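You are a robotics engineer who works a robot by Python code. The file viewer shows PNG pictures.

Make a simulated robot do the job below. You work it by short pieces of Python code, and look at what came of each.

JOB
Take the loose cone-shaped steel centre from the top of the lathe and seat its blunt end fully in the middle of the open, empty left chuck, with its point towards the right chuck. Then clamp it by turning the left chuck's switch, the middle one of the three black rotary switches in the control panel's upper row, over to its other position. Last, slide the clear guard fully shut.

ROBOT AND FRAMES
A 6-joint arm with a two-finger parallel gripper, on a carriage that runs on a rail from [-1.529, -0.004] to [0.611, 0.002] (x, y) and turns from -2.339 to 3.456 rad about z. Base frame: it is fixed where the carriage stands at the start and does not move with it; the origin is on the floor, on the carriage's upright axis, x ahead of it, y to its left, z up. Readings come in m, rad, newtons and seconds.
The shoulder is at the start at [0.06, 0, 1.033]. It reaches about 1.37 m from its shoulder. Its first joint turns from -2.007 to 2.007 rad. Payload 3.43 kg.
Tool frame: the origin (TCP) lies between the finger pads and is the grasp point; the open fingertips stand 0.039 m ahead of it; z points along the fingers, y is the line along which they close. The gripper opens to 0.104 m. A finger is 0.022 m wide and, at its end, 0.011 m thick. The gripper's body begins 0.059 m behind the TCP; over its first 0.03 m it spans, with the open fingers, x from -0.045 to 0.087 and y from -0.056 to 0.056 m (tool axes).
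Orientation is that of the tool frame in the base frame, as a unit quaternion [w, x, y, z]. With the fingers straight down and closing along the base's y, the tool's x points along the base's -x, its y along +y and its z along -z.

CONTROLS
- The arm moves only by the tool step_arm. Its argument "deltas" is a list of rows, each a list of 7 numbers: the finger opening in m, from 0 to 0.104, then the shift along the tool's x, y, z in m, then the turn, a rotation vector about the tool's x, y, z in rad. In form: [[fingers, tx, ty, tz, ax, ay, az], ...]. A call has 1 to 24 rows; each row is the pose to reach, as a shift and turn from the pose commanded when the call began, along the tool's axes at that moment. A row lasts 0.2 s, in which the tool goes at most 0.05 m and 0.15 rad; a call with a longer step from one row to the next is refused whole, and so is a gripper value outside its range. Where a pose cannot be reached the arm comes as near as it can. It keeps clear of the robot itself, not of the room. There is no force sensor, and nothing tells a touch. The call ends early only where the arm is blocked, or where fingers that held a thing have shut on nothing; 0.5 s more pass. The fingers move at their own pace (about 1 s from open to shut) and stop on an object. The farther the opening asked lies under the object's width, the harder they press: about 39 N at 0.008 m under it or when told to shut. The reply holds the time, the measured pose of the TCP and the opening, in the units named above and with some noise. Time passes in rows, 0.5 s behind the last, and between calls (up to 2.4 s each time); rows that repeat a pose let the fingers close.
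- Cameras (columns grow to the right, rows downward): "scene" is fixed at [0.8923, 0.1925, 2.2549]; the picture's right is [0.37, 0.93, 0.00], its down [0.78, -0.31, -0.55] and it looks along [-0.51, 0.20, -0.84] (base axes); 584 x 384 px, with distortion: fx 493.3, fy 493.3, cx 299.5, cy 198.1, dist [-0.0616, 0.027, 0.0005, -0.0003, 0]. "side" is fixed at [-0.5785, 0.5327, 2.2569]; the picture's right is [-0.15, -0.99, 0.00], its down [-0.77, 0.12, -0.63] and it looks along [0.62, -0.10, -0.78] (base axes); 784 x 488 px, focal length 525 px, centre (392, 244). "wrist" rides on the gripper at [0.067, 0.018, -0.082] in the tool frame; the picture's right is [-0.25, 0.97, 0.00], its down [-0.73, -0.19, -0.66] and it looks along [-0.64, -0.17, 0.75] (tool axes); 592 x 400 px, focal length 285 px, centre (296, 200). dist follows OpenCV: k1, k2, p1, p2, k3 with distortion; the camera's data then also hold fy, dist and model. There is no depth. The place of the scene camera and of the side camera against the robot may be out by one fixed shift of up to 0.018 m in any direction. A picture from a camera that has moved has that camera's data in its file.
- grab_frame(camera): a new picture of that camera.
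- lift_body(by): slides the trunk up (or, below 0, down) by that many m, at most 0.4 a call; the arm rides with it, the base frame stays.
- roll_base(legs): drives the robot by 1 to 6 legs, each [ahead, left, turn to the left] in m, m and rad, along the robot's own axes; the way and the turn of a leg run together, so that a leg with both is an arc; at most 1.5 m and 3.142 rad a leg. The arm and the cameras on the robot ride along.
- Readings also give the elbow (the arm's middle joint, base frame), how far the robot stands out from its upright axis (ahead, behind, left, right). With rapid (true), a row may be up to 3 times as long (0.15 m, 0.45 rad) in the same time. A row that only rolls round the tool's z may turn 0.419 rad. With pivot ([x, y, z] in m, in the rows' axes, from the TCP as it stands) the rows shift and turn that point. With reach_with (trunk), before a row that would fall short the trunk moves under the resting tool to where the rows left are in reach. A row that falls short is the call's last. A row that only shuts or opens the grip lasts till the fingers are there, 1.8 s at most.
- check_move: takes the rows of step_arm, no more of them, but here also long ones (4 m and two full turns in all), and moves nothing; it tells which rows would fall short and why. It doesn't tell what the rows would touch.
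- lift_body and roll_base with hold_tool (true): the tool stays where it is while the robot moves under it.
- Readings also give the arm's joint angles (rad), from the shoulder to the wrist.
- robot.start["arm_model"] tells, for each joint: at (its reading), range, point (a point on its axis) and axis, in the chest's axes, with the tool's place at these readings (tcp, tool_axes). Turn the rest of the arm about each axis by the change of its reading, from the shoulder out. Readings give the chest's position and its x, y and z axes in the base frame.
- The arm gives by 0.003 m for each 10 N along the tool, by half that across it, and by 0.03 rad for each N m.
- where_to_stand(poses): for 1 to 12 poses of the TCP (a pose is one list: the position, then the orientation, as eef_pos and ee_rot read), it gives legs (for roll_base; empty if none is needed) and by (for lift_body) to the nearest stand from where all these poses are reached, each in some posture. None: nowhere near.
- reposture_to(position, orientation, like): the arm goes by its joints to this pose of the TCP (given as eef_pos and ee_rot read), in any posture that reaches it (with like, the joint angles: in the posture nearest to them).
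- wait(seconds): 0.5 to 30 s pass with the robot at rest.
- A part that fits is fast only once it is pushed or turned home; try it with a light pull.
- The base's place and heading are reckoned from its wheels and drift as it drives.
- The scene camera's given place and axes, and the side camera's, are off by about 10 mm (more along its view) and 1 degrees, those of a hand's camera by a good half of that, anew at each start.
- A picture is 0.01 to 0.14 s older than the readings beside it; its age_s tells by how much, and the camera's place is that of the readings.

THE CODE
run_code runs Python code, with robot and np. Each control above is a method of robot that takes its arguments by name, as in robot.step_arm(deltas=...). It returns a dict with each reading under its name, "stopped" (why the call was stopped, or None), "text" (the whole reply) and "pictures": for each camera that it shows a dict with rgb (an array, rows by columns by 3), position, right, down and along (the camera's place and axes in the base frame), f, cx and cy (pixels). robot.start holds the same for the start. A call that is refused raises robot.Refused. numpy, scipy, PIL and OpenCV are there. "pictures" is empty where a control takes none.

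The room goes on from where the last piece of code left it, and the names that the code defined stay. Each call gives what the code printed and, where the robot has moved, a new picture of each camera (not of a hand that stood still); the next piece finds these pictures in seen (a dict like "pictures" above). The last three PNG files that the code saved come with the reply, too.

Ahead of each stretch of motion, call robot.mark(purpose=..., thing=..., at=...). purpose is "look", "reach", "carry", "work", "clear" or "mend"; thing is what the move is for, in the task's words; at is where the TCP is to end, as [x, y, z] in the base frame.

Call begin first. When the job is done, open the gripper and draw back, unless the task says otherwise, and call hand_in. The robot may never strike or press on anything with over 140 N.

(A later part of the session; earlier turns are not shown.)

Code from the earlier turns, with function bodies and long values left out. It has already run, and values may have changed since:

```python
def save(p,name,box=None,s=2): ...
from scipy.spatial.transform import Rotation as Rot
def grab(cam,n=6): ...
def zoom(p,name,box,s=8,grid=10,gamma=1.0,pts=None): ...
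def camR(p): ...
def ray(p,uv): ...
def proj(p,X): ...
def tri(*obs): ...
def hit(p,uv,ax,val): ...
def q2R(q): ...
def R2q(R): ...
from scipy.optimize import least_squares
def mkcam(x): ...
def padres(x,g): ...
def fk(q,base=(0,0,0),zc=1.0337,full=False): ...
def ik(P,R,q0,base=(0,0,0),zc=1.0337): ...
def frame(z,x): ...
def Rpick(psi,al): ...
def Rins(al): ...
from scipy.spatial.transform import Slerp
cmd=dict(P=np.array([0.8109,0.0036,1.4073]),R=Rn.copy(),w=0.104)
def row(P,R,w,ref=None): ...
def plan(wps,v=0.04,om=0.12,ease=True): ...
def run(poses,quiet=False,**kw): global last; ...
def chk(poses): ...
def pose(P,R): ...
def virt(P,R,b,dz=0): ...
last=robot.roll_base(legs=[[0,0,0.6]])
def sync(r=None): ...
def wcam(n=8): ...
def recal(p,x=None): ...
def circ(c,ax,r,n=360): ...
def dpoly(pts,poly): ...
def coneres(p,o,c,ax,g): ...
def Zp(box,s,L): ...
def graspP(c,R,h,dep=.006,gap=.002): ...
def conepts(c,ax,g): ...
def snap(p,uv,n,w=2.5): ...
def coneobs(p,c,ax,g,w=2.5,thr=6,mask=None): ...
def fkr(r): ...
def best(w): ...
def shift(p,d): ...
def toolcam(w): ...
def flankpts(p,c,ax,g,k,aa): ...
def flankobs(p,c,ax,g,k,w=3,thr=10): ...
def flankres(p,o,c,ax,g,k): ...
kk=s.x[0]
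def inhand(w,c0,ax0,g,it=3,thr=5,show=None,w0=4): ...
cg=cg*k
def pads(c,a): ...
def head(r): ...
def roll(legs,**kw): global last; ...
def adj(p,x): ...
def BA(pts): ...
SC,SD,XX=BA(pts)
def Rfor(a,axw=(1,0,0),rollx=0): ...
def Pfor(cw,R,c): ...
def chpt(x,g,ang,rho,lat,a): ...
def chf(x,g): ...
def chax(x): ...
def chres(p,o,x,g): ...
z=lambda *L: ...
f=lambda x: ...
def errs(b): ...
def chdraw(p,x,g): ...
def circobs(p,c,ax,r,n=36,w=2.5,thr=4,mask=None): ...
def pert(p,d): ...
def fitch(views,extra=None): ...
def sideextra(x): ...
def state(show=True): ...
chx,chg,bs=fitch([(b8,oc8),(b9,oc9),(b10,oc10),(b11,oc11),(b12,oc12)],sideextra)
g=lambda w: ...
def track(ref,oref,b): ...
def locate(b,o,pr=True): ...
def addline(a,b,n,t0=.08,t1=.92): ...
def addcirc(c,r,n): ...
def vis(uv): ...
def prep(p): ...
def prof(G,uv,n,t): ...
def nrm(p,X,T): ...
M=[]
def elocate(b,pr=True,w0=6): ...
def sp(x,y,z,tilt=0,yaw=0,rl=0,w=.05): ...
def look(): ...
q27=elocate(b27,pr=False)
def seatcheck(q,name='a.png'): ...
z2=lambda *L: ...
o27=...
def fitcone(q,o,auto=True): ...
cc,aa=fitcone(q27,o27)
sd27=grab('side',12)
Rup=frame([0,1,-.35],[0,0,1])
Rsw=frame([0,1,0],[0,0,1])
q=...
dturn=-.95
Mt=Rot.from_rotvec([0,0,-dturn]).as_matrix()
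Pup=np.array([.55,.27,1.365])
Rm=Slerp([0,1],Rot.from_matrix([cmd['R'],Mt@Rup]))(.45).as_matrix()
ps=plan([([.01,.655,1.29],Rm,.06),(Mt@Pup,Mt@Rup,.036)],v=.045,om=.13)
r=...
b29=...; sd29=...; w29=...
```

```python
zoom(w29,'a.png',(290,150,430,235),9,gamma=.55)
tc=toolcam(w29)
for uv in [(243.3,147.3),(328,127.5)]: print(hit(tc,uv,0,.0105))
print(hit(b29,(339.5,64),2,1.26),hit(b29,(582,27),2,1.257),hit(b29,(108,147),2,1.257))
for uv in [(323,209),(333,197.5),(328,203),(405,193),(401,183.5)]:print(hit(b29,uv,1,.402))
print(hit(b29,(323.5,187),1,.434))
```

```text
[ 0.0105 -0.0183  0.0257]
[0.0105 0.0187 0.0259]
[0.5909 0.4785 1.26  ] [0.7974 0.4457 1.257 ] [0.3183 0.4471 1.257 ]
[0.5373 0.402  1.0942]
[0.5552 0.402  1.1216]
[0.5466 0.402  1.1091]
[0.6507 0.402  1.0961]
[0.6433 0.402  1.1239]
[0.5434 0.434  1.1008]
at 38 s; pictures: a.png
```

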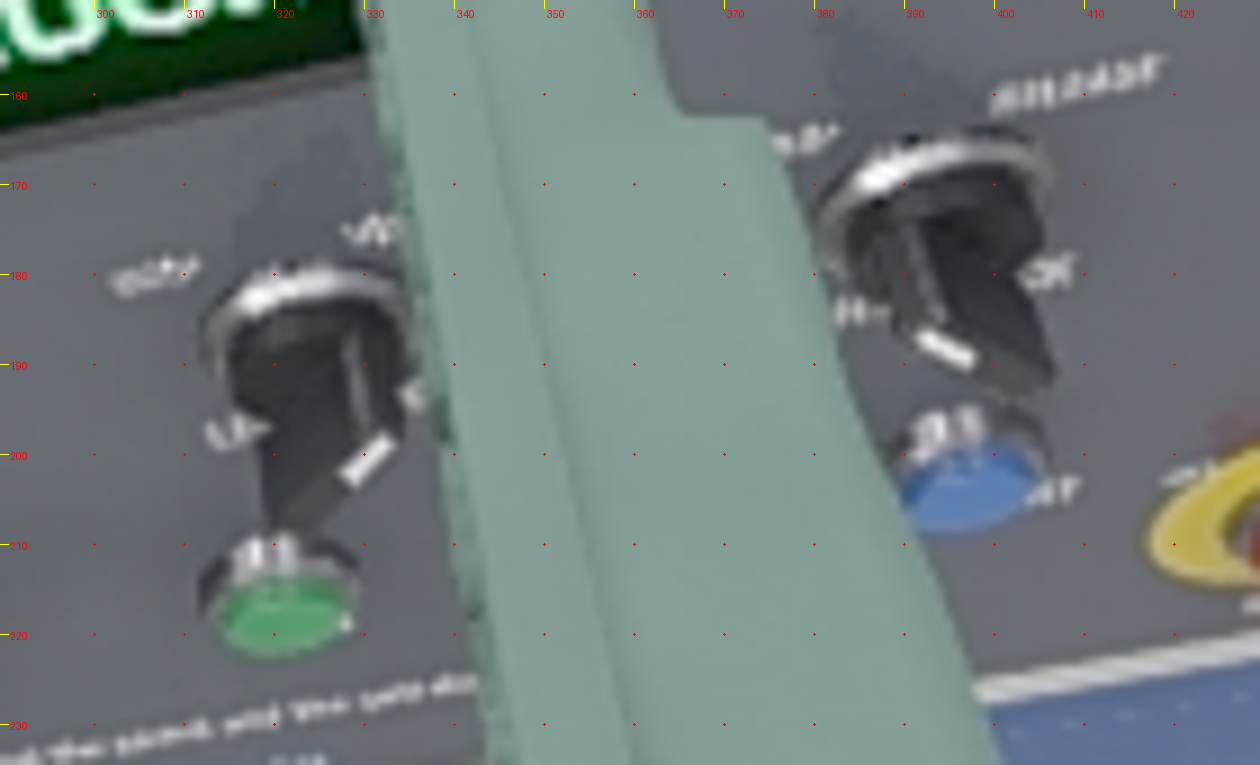

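```python
def Rk(deg):a=np.radians(deg);return frame([-.003,1,0],[np.sin(a),0,np.cos(a)])
Rm=Slerp([0,1],Rot.from_matrix([cmd['R'],Rk(30)]))(.75).as_matrix()
ps=plan([([.547,.30,1.17],Rm,.036),([.546,.35,1.106],Rk(30),.036)],v=.04);chk(ps)
run(ps)
w30=wcam();b30=best(w30)
zoom(w30,'a.png',(170,0,420,190),5,gamma=.6)
```

```text
every row is in reach
t: 40.7
eef_pos: [0.5463, 0.3475, 1.1044]
ee_rot: [0.613, -0.613, -0.353, -0.352]
width: 0.0358
joint angles: [0.007, 0.63, 0.0, 2.485, 1.806, 1.566, 0.55]
elbow: [0.4882, 0.1203, 1.5642]
joints allow a turn about the tool's z of: [2.443, -3.491]
trunk travel left (down, up): [-0.648, 0.342]
robot x, y, heading: [-0.0001, -0.003, 0.246]
stands out: [0.848, 1.74, 0.552, 0.332]
chest position: [0.0007, 0.0013, 1.0334]
chest axes: [[0.9703, 0.242, -0.0001], [-0.242, 0.9703, -0.0001], [0.0001, 0.0001, 1.0]]
err [ 0.0003 -0.0025 -0.0016] [-0.0007  0.0035 -0.0018]
at 41 s; pictures: scene, wrist, side, a.png
```

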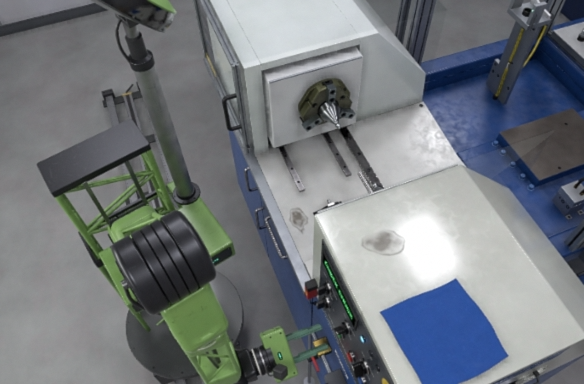

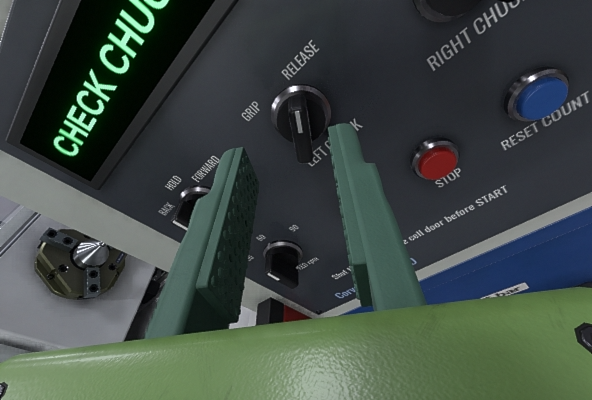

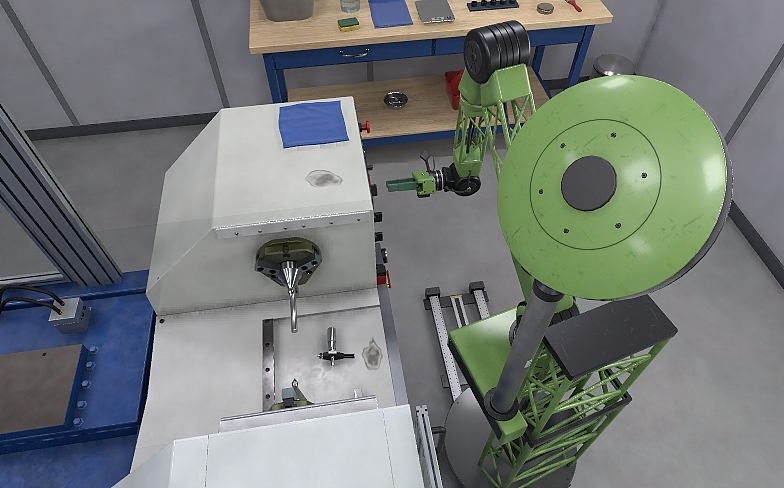

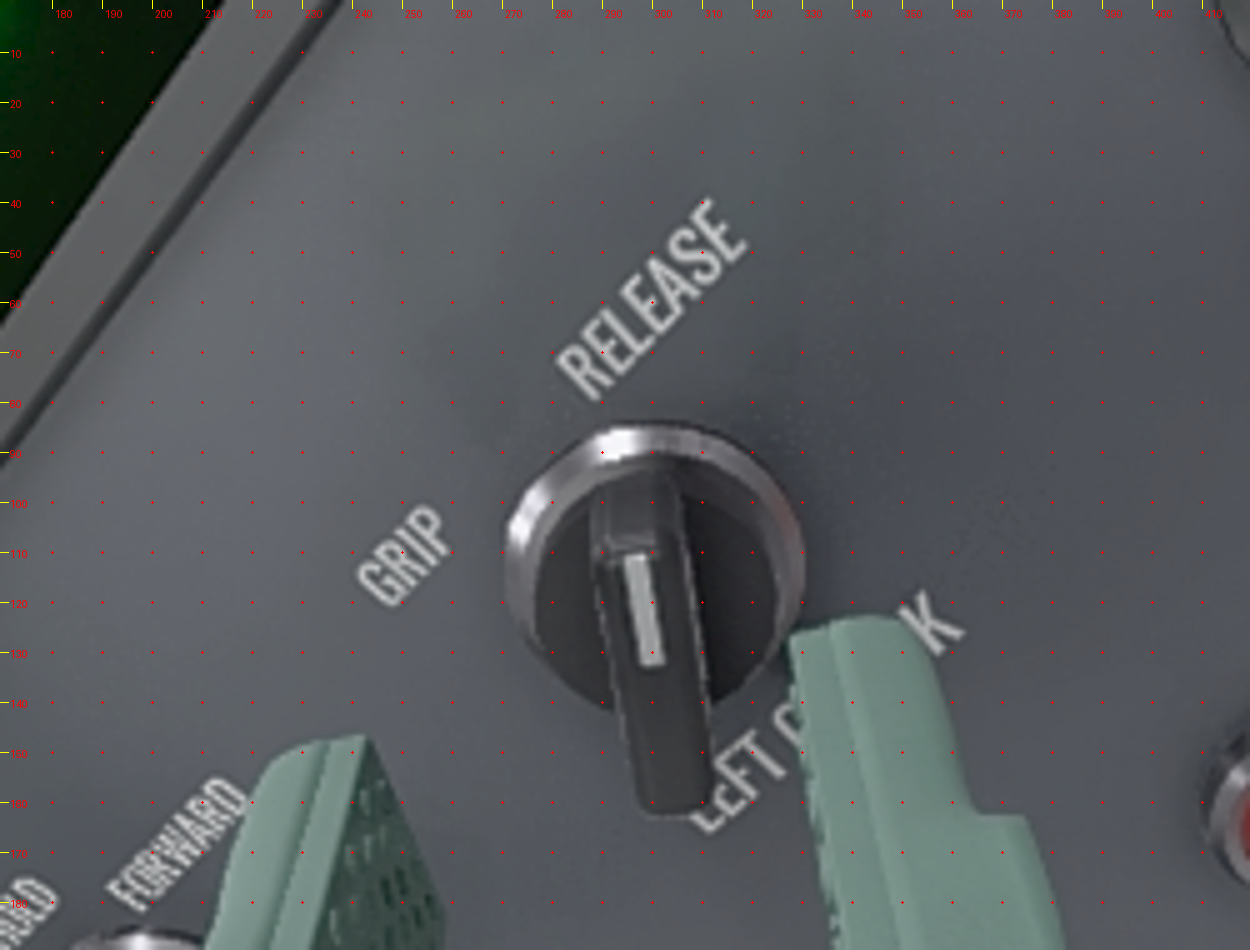

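```python
z3=lambda *L:Zp((170,0),5,L);z4=lambda *L:Zp((290,150),9,L)
for n,a,b in (('line top',(636,554),(388,441)),('line bot',(653,664),(346,478)),('line mid',(644.5,610),(367,460)),('GRIP',(404,557),(156,276))):
    print(n,*tri((b30,z3(a)[0]),(b29,z4(b)[0])))
print('blue',tri((b30,(543,102)),(b29,z4((968,490))[0])))
ring30=z3((503,550),(522,492),(580,440),(655,421),(730,440),(785,490),(806,565),(515,630))
ring29=z4((200,335),(225,295),(270,272),(330,263),(385,275))
s=least_squares(lambda x:np.r_[dpoly(ring30,proj(b30,circ(x[:3],[0.001,1,0.3*0],x[3]))),dpoly(ring29,proj(b29,circ(x[:3],[0.001,1,0],x[3])))],[.545,.436,1.1,.018],x_scale=.001);print(s.x,s.fun.round(1))
yk=tri((b30,z3((644.5,610))[0]),(b29,z4((367,460))[0]))[0][1]
for uv in z3((595,550),(680,540),(638,812),(716,806),(636,554),(653,664)):print(hit(b30,uv,1,yk))
print(errs(b30))
```

```text
line top [0.5539 0.408  1.1084] [0.0, 0.0]
line bot [0.546  0.4088 1.0978] [0.0001, 0.0001]
line mid [0.55   0.4083 1.1032] [0.0001, 0.0001]
GRIP [0.5228 0.4396 1.1188] [0.0, 0.0]
blue (array([0.6551, 0.4345, 0.9998]), [0.0002, 0.0002])
[0.544  0.4385 1.0951 0.0194] [ 0.2 -0.2  0.1  0.   0.1 -0.1  0.  -0.2  0.5 -0.2 -0.3 -0.2  0.4]
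[0.551  0.4083 1.1116]
[0.5581 0.4083 1.1062]
[0.5316 0.4083 1.0853]
[0.5388 0.4083 1.0794]
[0.5538 0.4083 1.1083]
[0.5463 0.4083 1.098 ]
(array([ 0.001 , -0.002 , -0.0008]), array([ 0.001 ,  0.0019, -0.0012]))
at 41 s; pictures: none, as the robot has not moved
```

```python
a,b=[hit(b29,uv,1,yk) for uv in z4((920,338),(972,360))];print(a,b,np.degrees(np.arctan2(a[0]-b[0],a[2]-b[2])))
print(hit(b30,z3((652,300))[0],1,.4396))
d30=z3((534,600),(545,545),(580,500),(700,480),(750,520),(778,585))
s=least_squares(lambda x:dpoly(d30,proj(b30,circ([.5443,x[0],1.0953],[0.001,1,0],x[1]))),[.43,.015],x_scale=.001);print('base disc',s.x)
PK=np.array([.5445,.4025,1.0954])-errs(b30)[0]
robot.mark(purpose='reach',thing="left chuck's switch",at=[float(x) for x in PK])
run(plan([(PK-[0,.025,0],Rk(36),.026),(PK,Rk(36),.024)],v=.025)+[(PK,Rk(36),0.0)])
w31=wcam();b31=best(w31);print(errs(b31))
zoom(w31,'a.png',(170,60,420,260),5,gamma=.6)
```

```text
[0.6341 0.4083 1.1081] [0.6423 0.4083 1.0983] -40.0139691053395
[0.5664 0.4396 1.1185]
base disc [0.4322 0.015 ]
t: 42.6
eef_pos: [0.5444, 0.4031, 1.0944]
ee_rot: [0.628, -0.627, -0.327, -0.325]
width: 0.01
joint angles: [-0.099, 0.653, 0.0, 2.457, 1.911, 1.56, 0.644]
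elbow: [0.486, 0.1664, 1.5528]
joints allow a turn about the tool's z of: [2.269, -3.665]
trunk travel left (down, up): [-0.648, 0.342]
robot x, y, heading: [-0.0001, -0.0031, 0.246]
stands out: [0.848, 1.741, 0.552, 0.332]
chest position: [0.0013, 0.0011, 1.0329]
chest axes: [[0.9703, 0.242, -0.0004], [-0.242, 0.9703, -0.0001], [0.0004, 0.0001, 1.0]]
err [ 0.0009 -0.0014 -0.0018] [-0.     -0.0158  0.0002]
(array([ 0.0016, -0.0008, -0.0013]), array([ 0.0004, -0.014 ,  0.0003]))
at 43 s; pictures: scene, wrist, side, a.png
```

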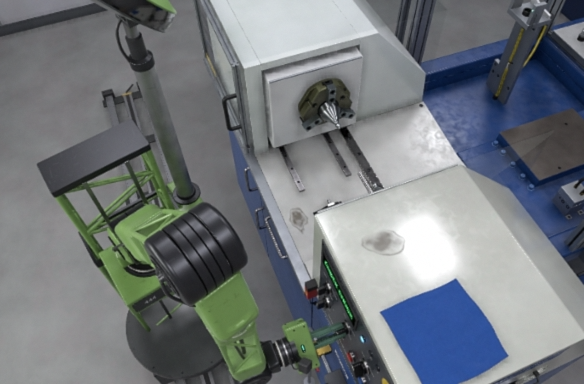

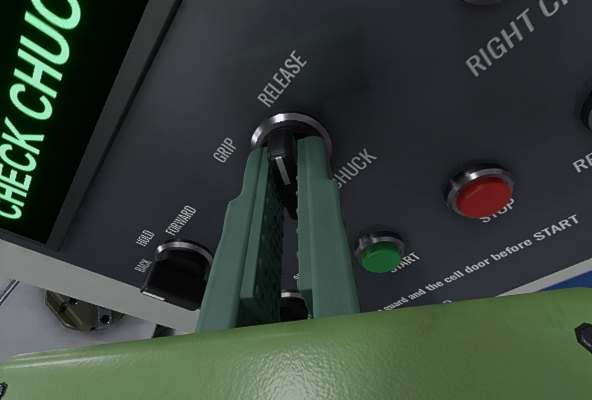

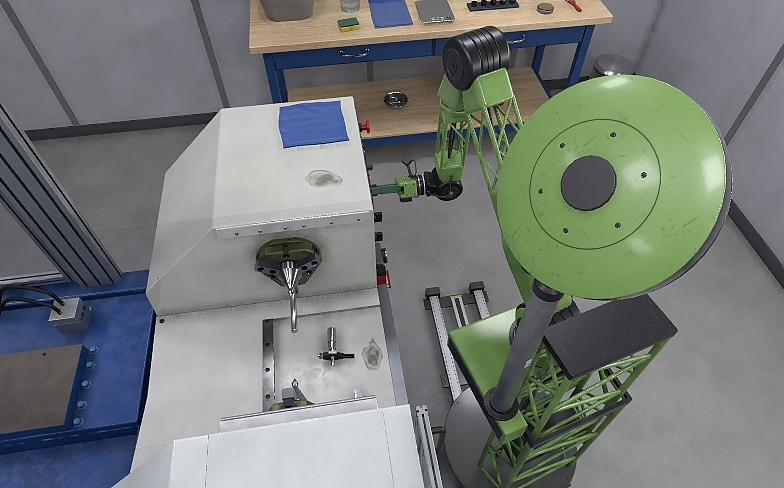

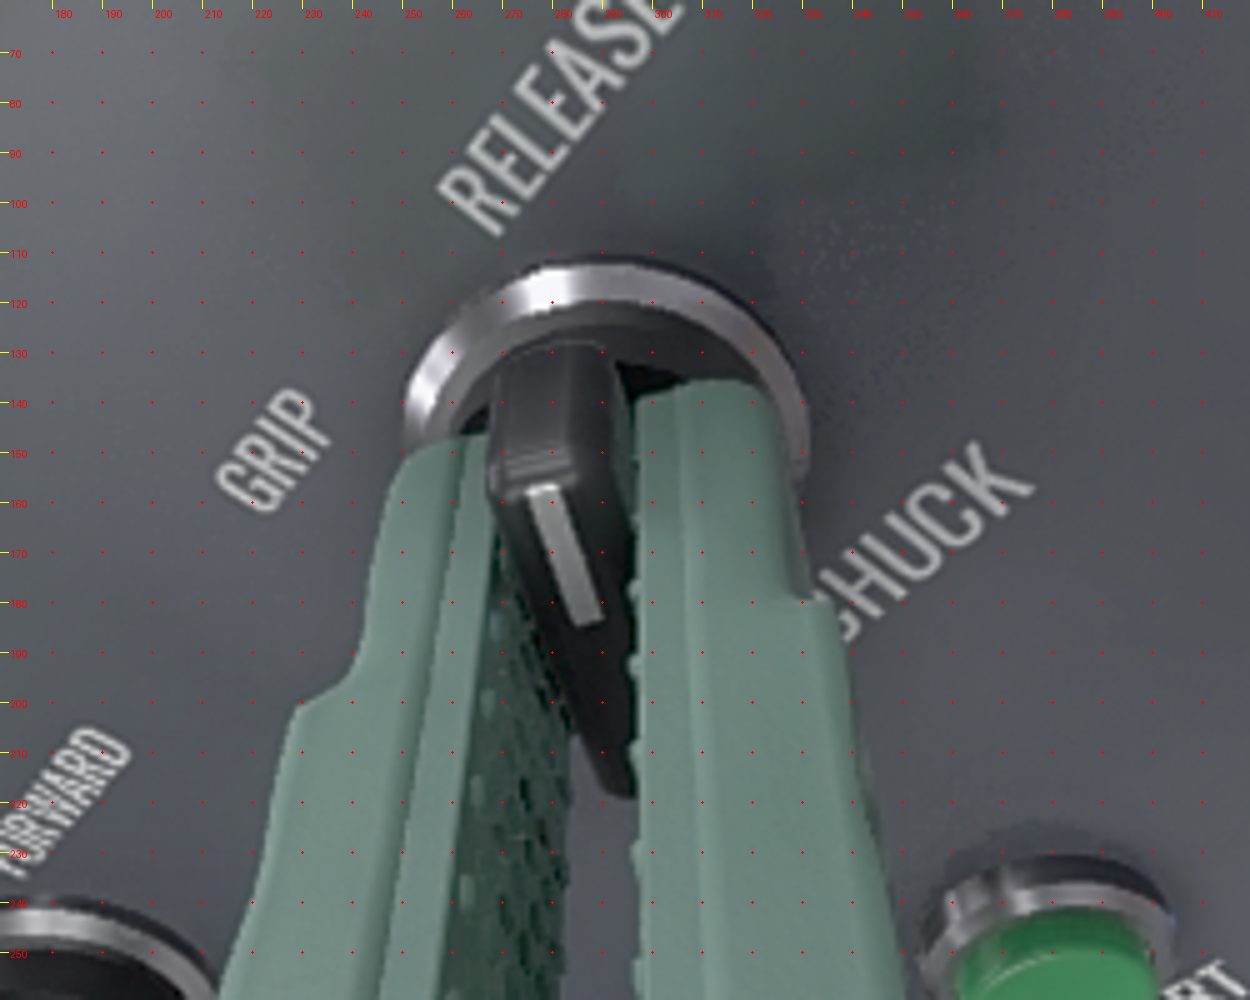

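```python
sd31=grab('side',12);sc31=grab('scene',12)
d=np.abs(sd31['rgb'][372:400,285:308].astype(float)-sd29['rgb'][372:400,285:308]).mean();print('change at centre',d)
ps=[(PK,Rk(a),0.0) for a in (30,18,5,-8,-20,-30,-35.5)];chk(ps)
if d<6:
    robot.mark(purpose='work',thing="left chuck's switch",at=[float(x) for x in PK])
    run(ps)
    w32=wcam();b32=best(w32);print(errs(b32));sc32=grab('scene',12);sd32=grab('side',12)
    save(w32,'a.png',s=2)
    zoom(np.hstack([sc31['rgb'][75:140,295:360],sc32['rgb'][75:140,295:360]]),'b.png',(0,0,130,65),11,grid=0,gamma=.6)
    zoom(np.hstack([p['rgb'][365:412,268:318] for p in (sd27,sd31,sd32)]),'c.png',(0,0,150,47),10,grid=5)
```

```text
change at centre 1.8421325051759834
every row is in reach
t: 44.4
eef_pos: [0.5445, 0.4031, 1.0944]
ee_rot: [-0.326, 0.326, 0.629, 0.626]
width: 0.01
joint angles: [-0.099, 0.651, 0.0, 2.459, 1.915, 1.557, -0.581]
elbow: [0.486, 0.1664, 1.5528]
joints allow a turn about the tool's z of: [3.491, -2.269]
trunk travel left (down, up): [-0.648, 0.342]
robot x, y, heading: [-0.0001, -0.0031, 0.246]
stands out: [0.848, 1.741, 0.552, 0.332]
chest position: [0.0012, 0.0011, 1.033]
chest axes: [[0.9703, 0.242, -0.0004], [-0.242, 0.9703, -0.0001], [0.0004, 0.0002, 1.0]]
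err [ 0.001  -0.0014 -0.0018] [-0.0038  0.0071 -0.0011]
(array([ 0.0015, -0.0008, -0.0013]), array([-0.0028,  0.0083, -0.0026]))
at 44 s; pictures: scene, wrist, side, a.png, b.png, c.png
```

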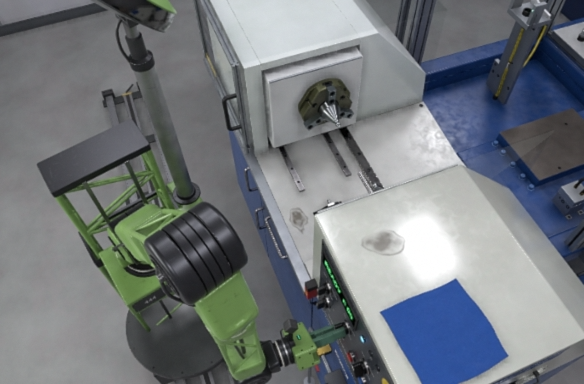

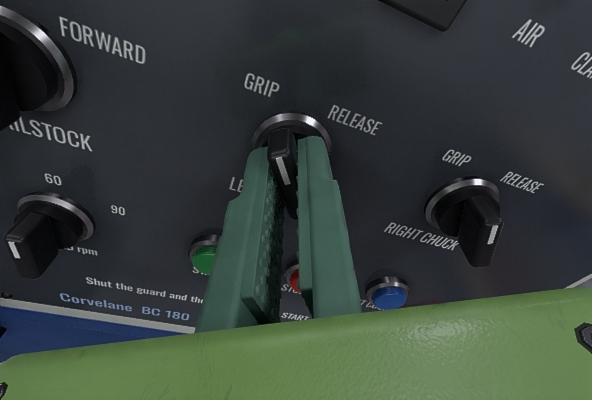

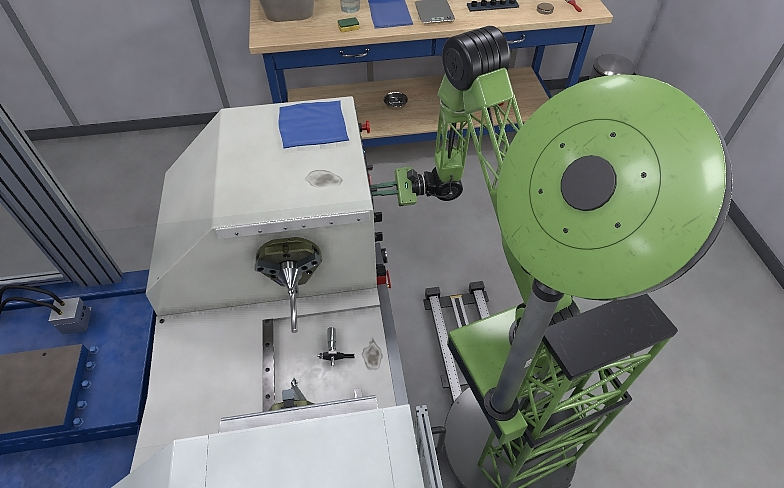

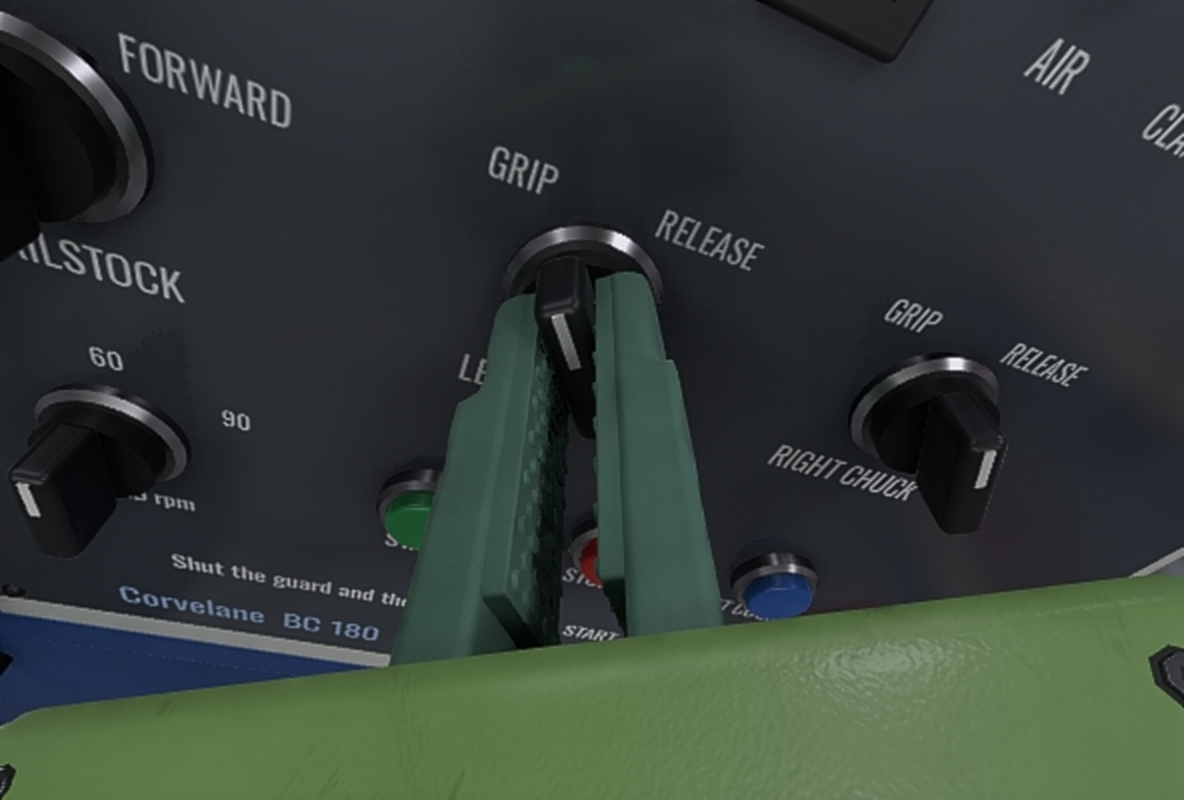

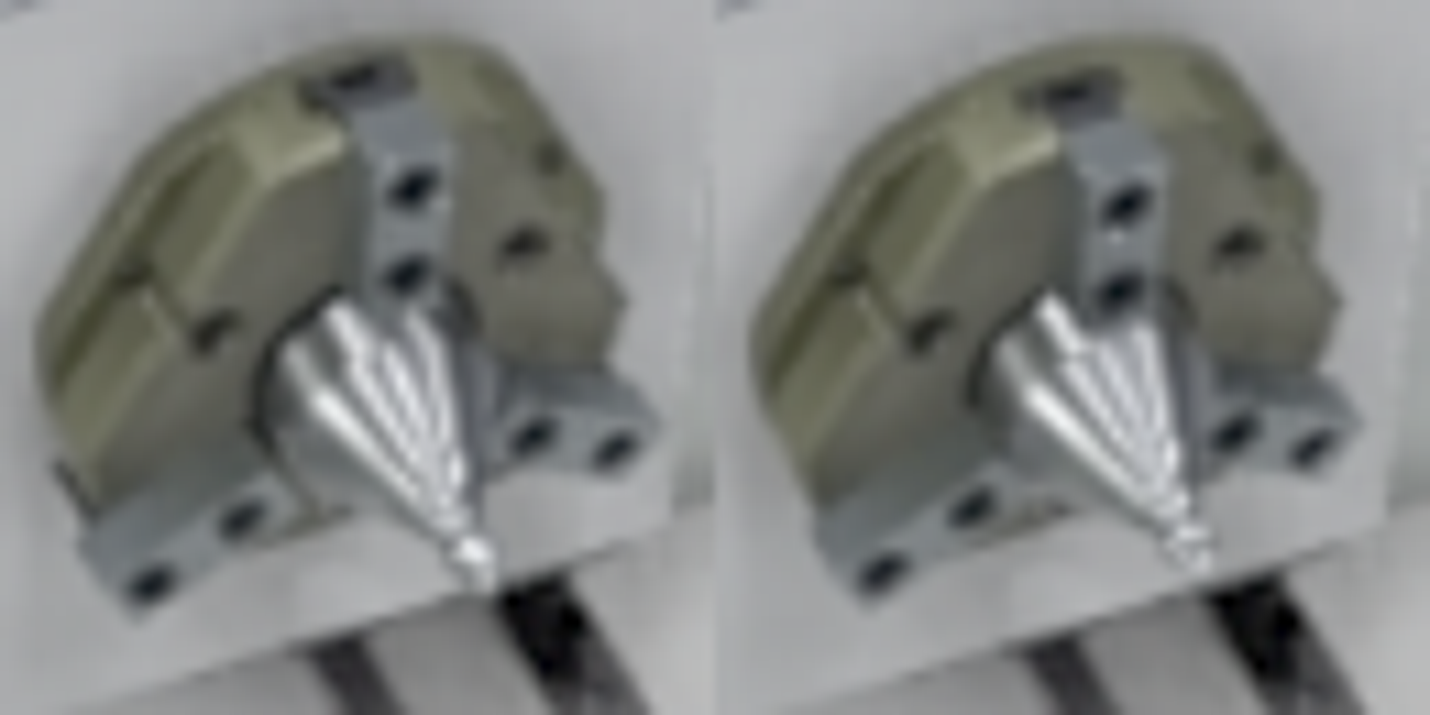

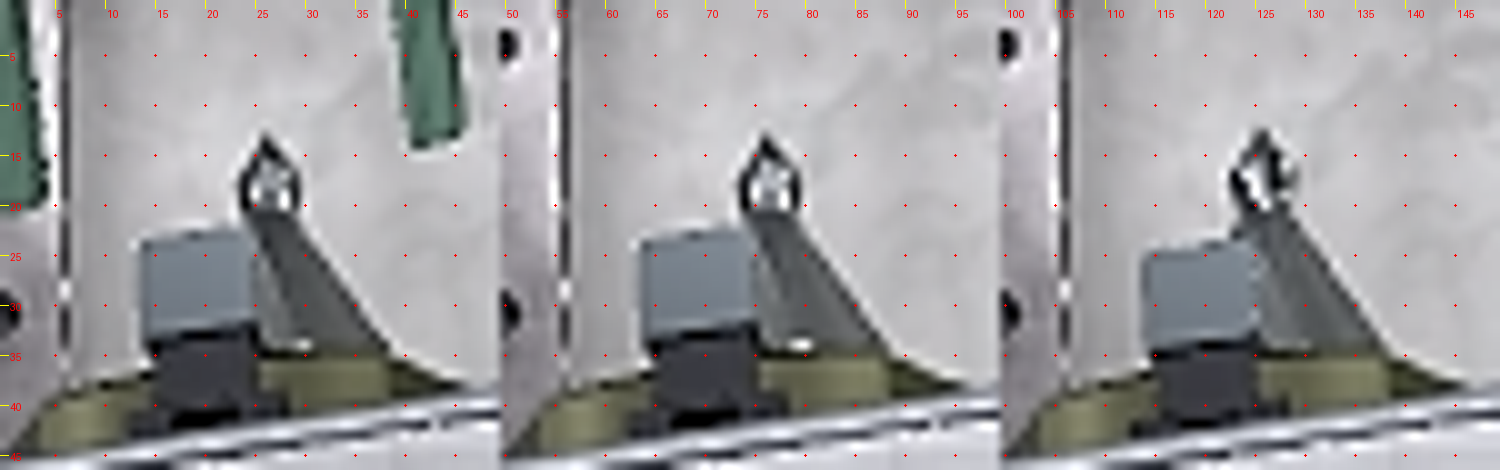

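```python
a,b=[hit(b32,uv,1,yk) for uv in [(495,225.5),(490,243.5)]];print('right knob',np.degrees(np.arctan2(a[0]-b[0],a[2]-b[2])))
Pb=np.array([.55,.30,1.097])
ps=[(PK,Rk(-35.5),.024)]+[(PK-[0,.012,0],Rk(-35.5),.024),(PK-[0,.032,0],Rk(-35.5),.026)]+[(PK+(Pb-PK)*t,Rk(a),w) for t,a,w in((.5,-28,.032),(.68,-20,.04),(.83,-12,.048),(.94,-5,.055),(1,0,.06))]
chk(ps+[(np.array([.55,.372,1.097]),Rk(0)),(np.array([1.13,.372,1.097]),Rk(0))])
robot.mark(purpose='clear',thing="left chuck's switch",at=[float(x) for x in Pb])
run(ps)
w33=wcam();b33=best(w33);sc33=grab('scene',12);sd33=grab('side',12)
zoom(w33,'a.png',(0,0,592,330),2.4,grid=0,gamma=.7)
zoom(sc33,'b.png',(290,240,410,384),6,gamma=.7)
```

```text
right knob -35.7458704157688
every row is in reach
t: 47.4
eef_pos: [0.5486, 0.2986, 1.0964]
ee_rot: [0.501, -0.499, -0.5, -0.5]
width: 0.0599
joint angles: [0.105, 0.646, 0.0, 2.503, 1.71, 1.574, -0.005]
elbow: [0.505, 0.0814, 1.5557]
joints allow a turn about the tool's z of: [2.967, -2.967]
trunk travel left (down, up): [-0.648, 0.342]
robot x, y, heading: [-0.0001, -0.0031, 0.246]
stands out: [0.848, 1.741, 0.552, 0.332]
chest position: [0.0008, 0.001, 1.033]
chest axes: [[0.9703, 0.242, 0.0], [-0.242, 0.9703, -0.0001], [0.0, 0.0001, 1.0]]
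err [-0.0014 -0.0014 -0.0006] [ 0.002  0.    -0.001]
at 47 s; pictures: scene, wrist, side, a.png, b.png
```

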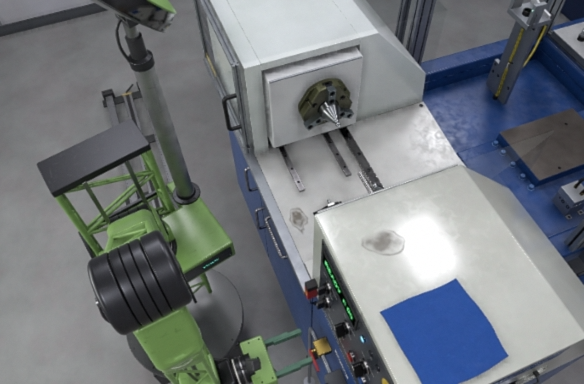

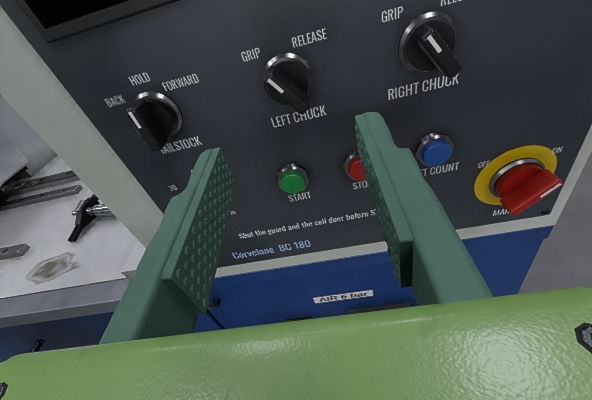

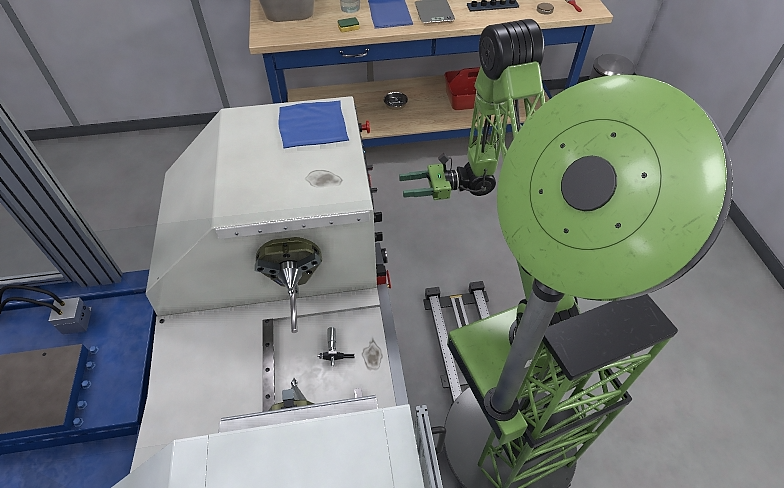

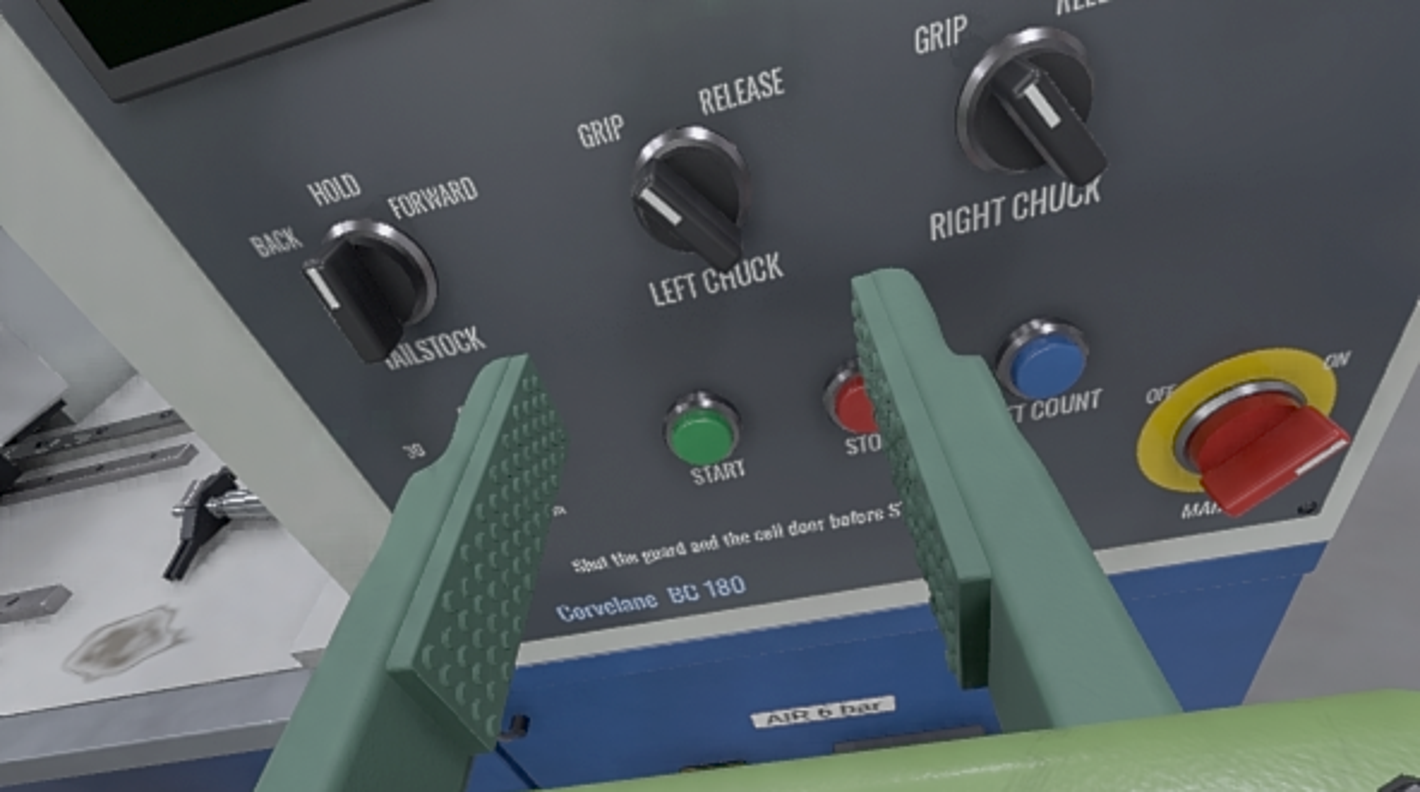

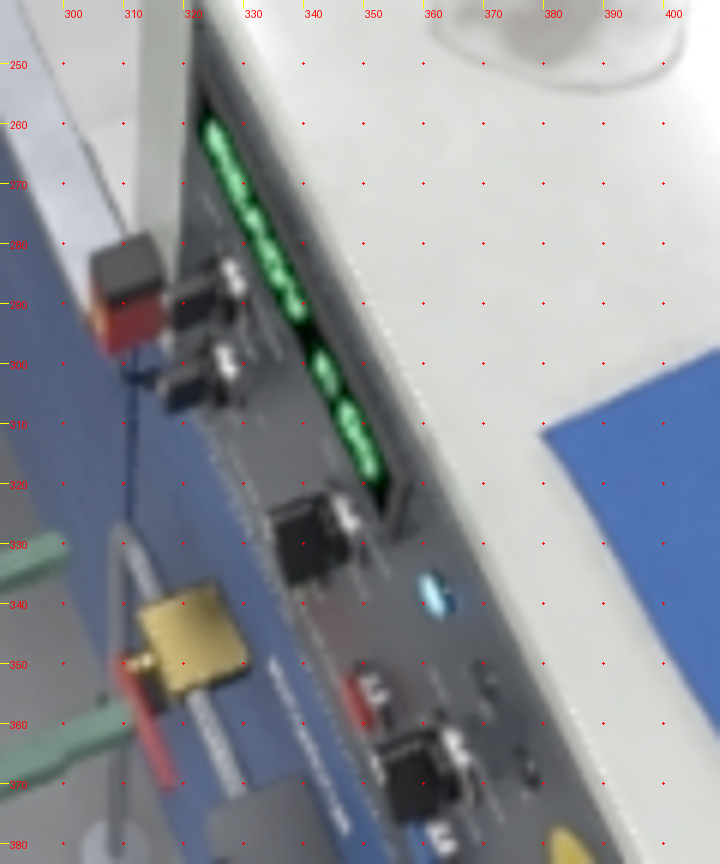

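```python
z5=lambda *L:Zp((0,0),2.4,L)
for L in (((645,192),(678,221)),((1029,86),(1055,123))):
    a,b=[hit(b33,uv,1,yk) for uv in z5(*L)];print('knob',np.degrees(np.arctan2(a[0]-b[0],a[2]-b[2])))
robot.mark(purpose='reach',thing='clear guard',at=[-.225,.368,1.097])
d=-.775;hd=.243
roll([[d*np.cos(hd),-d*np.sin(hd),0]])
w34=wcam();b34=best(w34);sc34=grab('scene',12);sd34=grab('side',12)
zoom(w34,'a.png',(0,0,592,330),2.4,grid=20,gamma=.7)
zoom(sc34,'b.png',(150,50,280,180),7,gamma=.7)
zoom(sd34,'c.png',(390,370,540,488),7,gamma=.7)
```

```text
knob -33.48858273085276
knob -33.25563746645372
t: 51.9
eef_pos: [-0.2302, 0.2935, 1.0966]
ee_rot: [-0.499, 0.501, 0.499, 0.501]
width: 0.0599
joint angles: [0.103, 0.646, 0.0, 2.501, 1.71, 1.574, -0.005]
elbow: [-0.273, 0.0736, 1.5536]
trunk travel left (down, up): [-0.648, 0.342]
robot x, y, heading: [-0.7809, -0.0008, 0.249]
stands out: [1.606, 0.984, 0.362, 0.512]
chest position: [-0.7789, -0.0026, 1.0344]
chest axes: [[0.9712, 0.2382, 0.0001], [-0.2382, 0.9712, 0.0001], [-0.0001, -0.0001, 1.0]]
err [-0.0017 -0.0008 -0.0018]
at 52 s; pictures: scene, wrist, side, a.png, b.png, c.png
```

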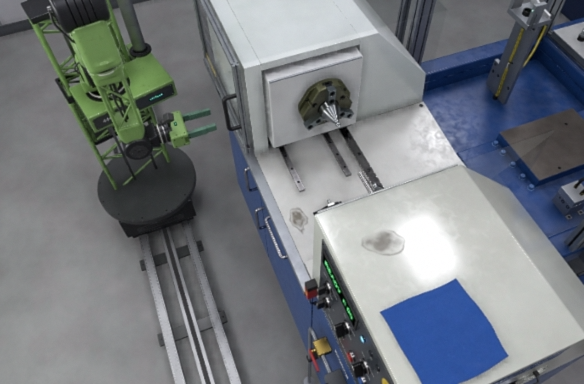

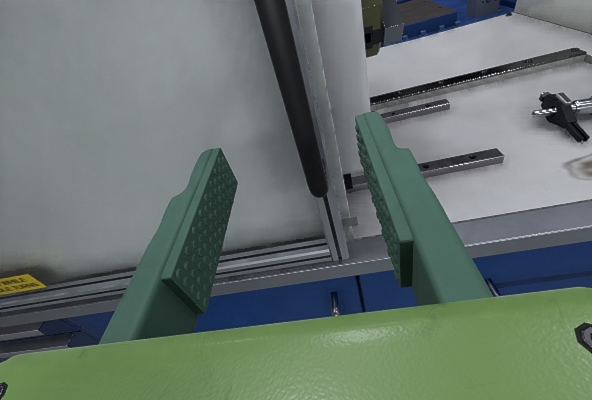

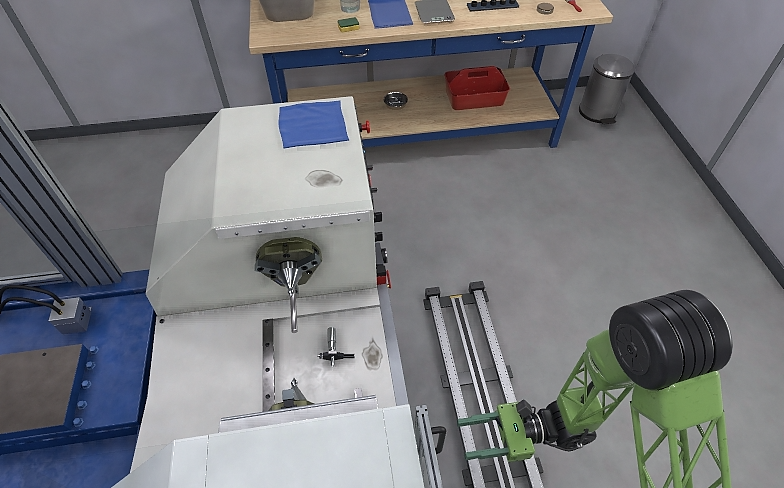

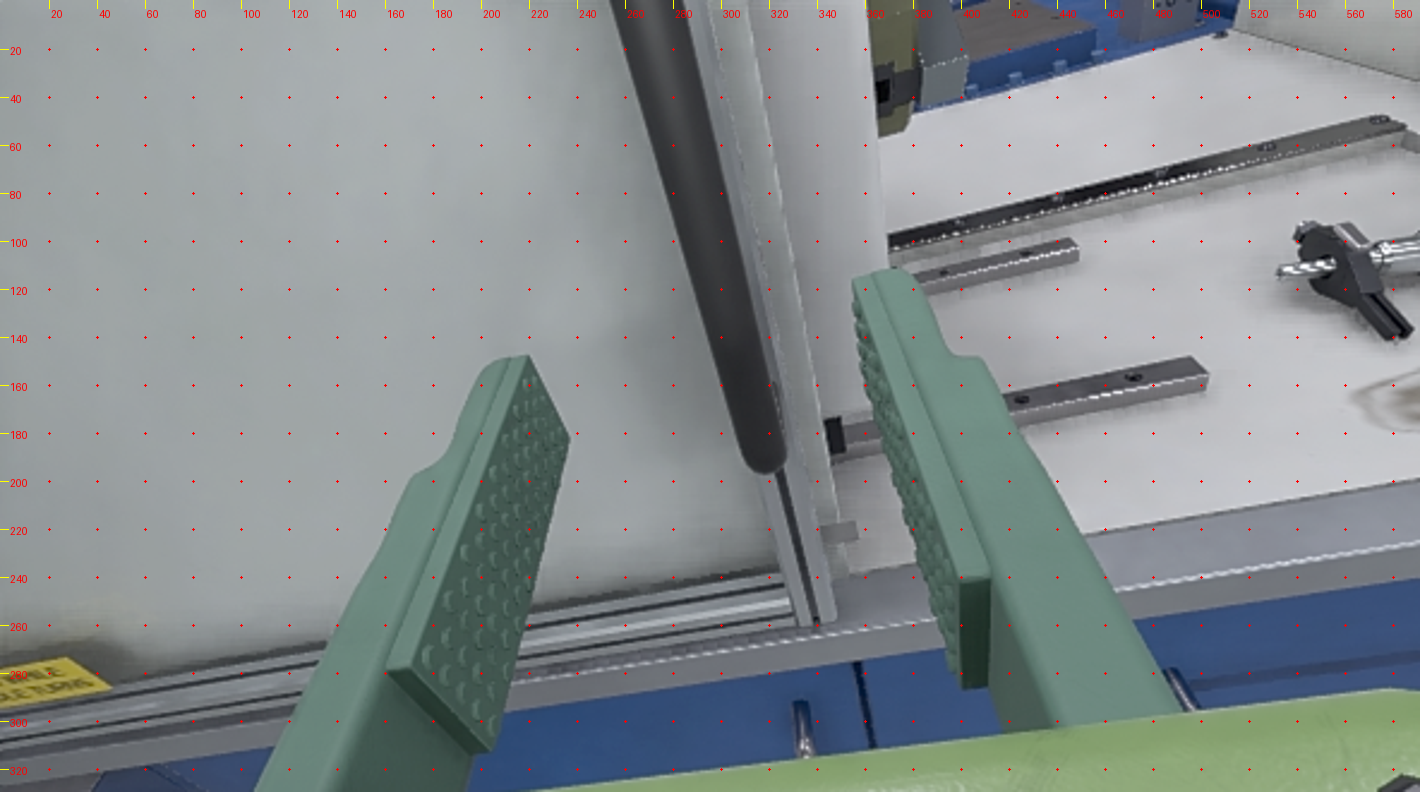

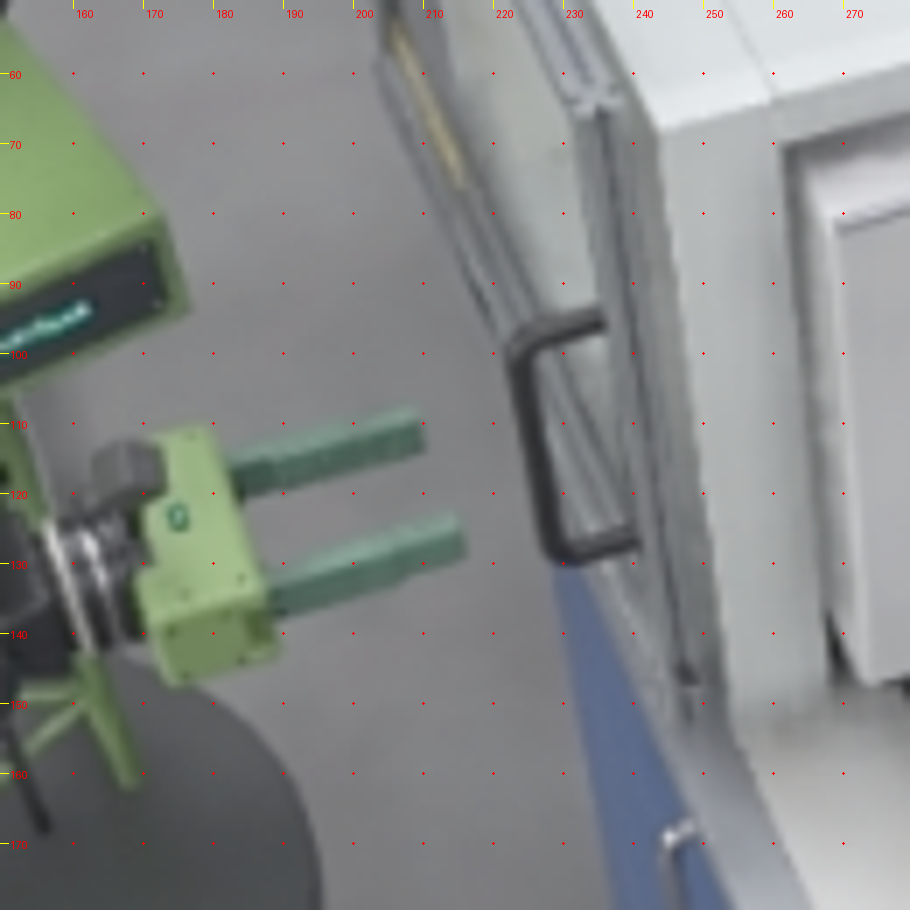

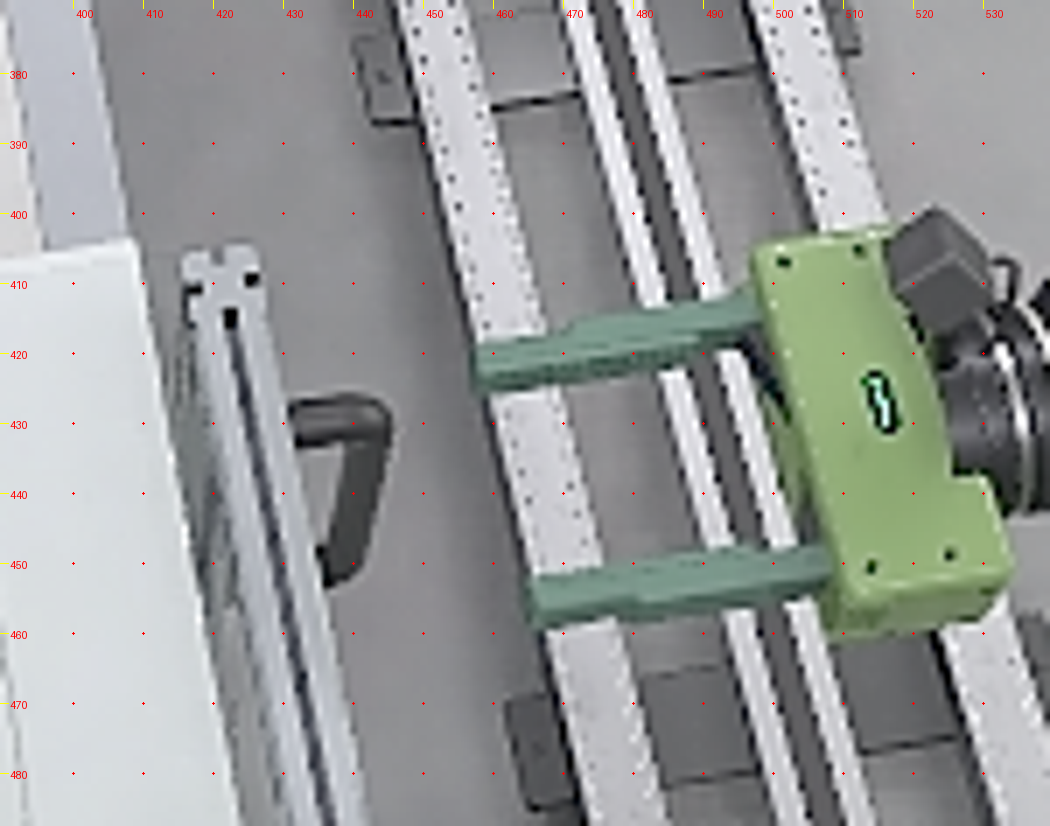

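```python
f1=tri((SC,(208.6,109)),(SD,(457.6,420.5)))[0];f2=tri((SC,(215,124)),(SD,(465.5,454.3)))[0]
ftrue=b34['Pt']+b34['Rt']@[.0105,0,.0304];print(f1,f2,(f1+f2)/2-ftrue)
print('handle',tri((SC,(223.8,101)),(SD,(442,430.5))),tri((SC,(228.5,126)),(SD,(438,449))))
for uv in z5((650,0),(700,180),(757,430),(609,0),(691,0)):print(hit(b34,uv,1,.369))
print('frame edge',hit(b34,z5((836,620))[0],1,.408),hit(b34,z5((797,626))[0],1,.408),'key',hit(b34,z5((858,531))[0],1,.418))
print('safety',tri((SC,(304.5,282.5)),(SD,(385,272.5))),tri((SC,(314,278.5)),(SD,(376.5,273.5))))
print('front strip',[hit(b34,uv,2,.872) for uv in z5((560,672),(900,622),(1400,543))])
zoom(sd34,'a.png',(360,245,405,300),16,grid=5)
```

```text
[-0.2087  0.3238  1.1508] [-0.2458  0.3206  1.0453] [ 0.0018 -0.0027 -0.0099]
handle (array([-0.2237,  0.3687,  1.1529]), [0.0, 0.0]) (array([-0.225 ,  0.3687,  1.037 ]), [0.0001, 0.0001])
[-0.2247  0.369   1.1511]
[-0.224   0.369   1.1173]
[-0.226   0.369   1.0471]
[-0.2322  0.369   1.153 ]
[-0.2173  0.369   1.1492]
frame edge [-0.2173  0.408   0.9016] [-0.2355  0.408   0.9017] key [-0.2005  0.418   0.9471]
safety (array([0.3412, 0.4082, 0.9428]), [0.0007, 0.0007]) (array([0.3404, 0.4361, 0.9447]), [0.0009, 0.0009])
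front strip [array([-0.3692,  0.4242,  0.872 ]), array([-0.1872,  0.4229,  0.872 ]), array([0.0338, 0.4242, 0.872 ])]
at 52 s; pictures: a.png
```

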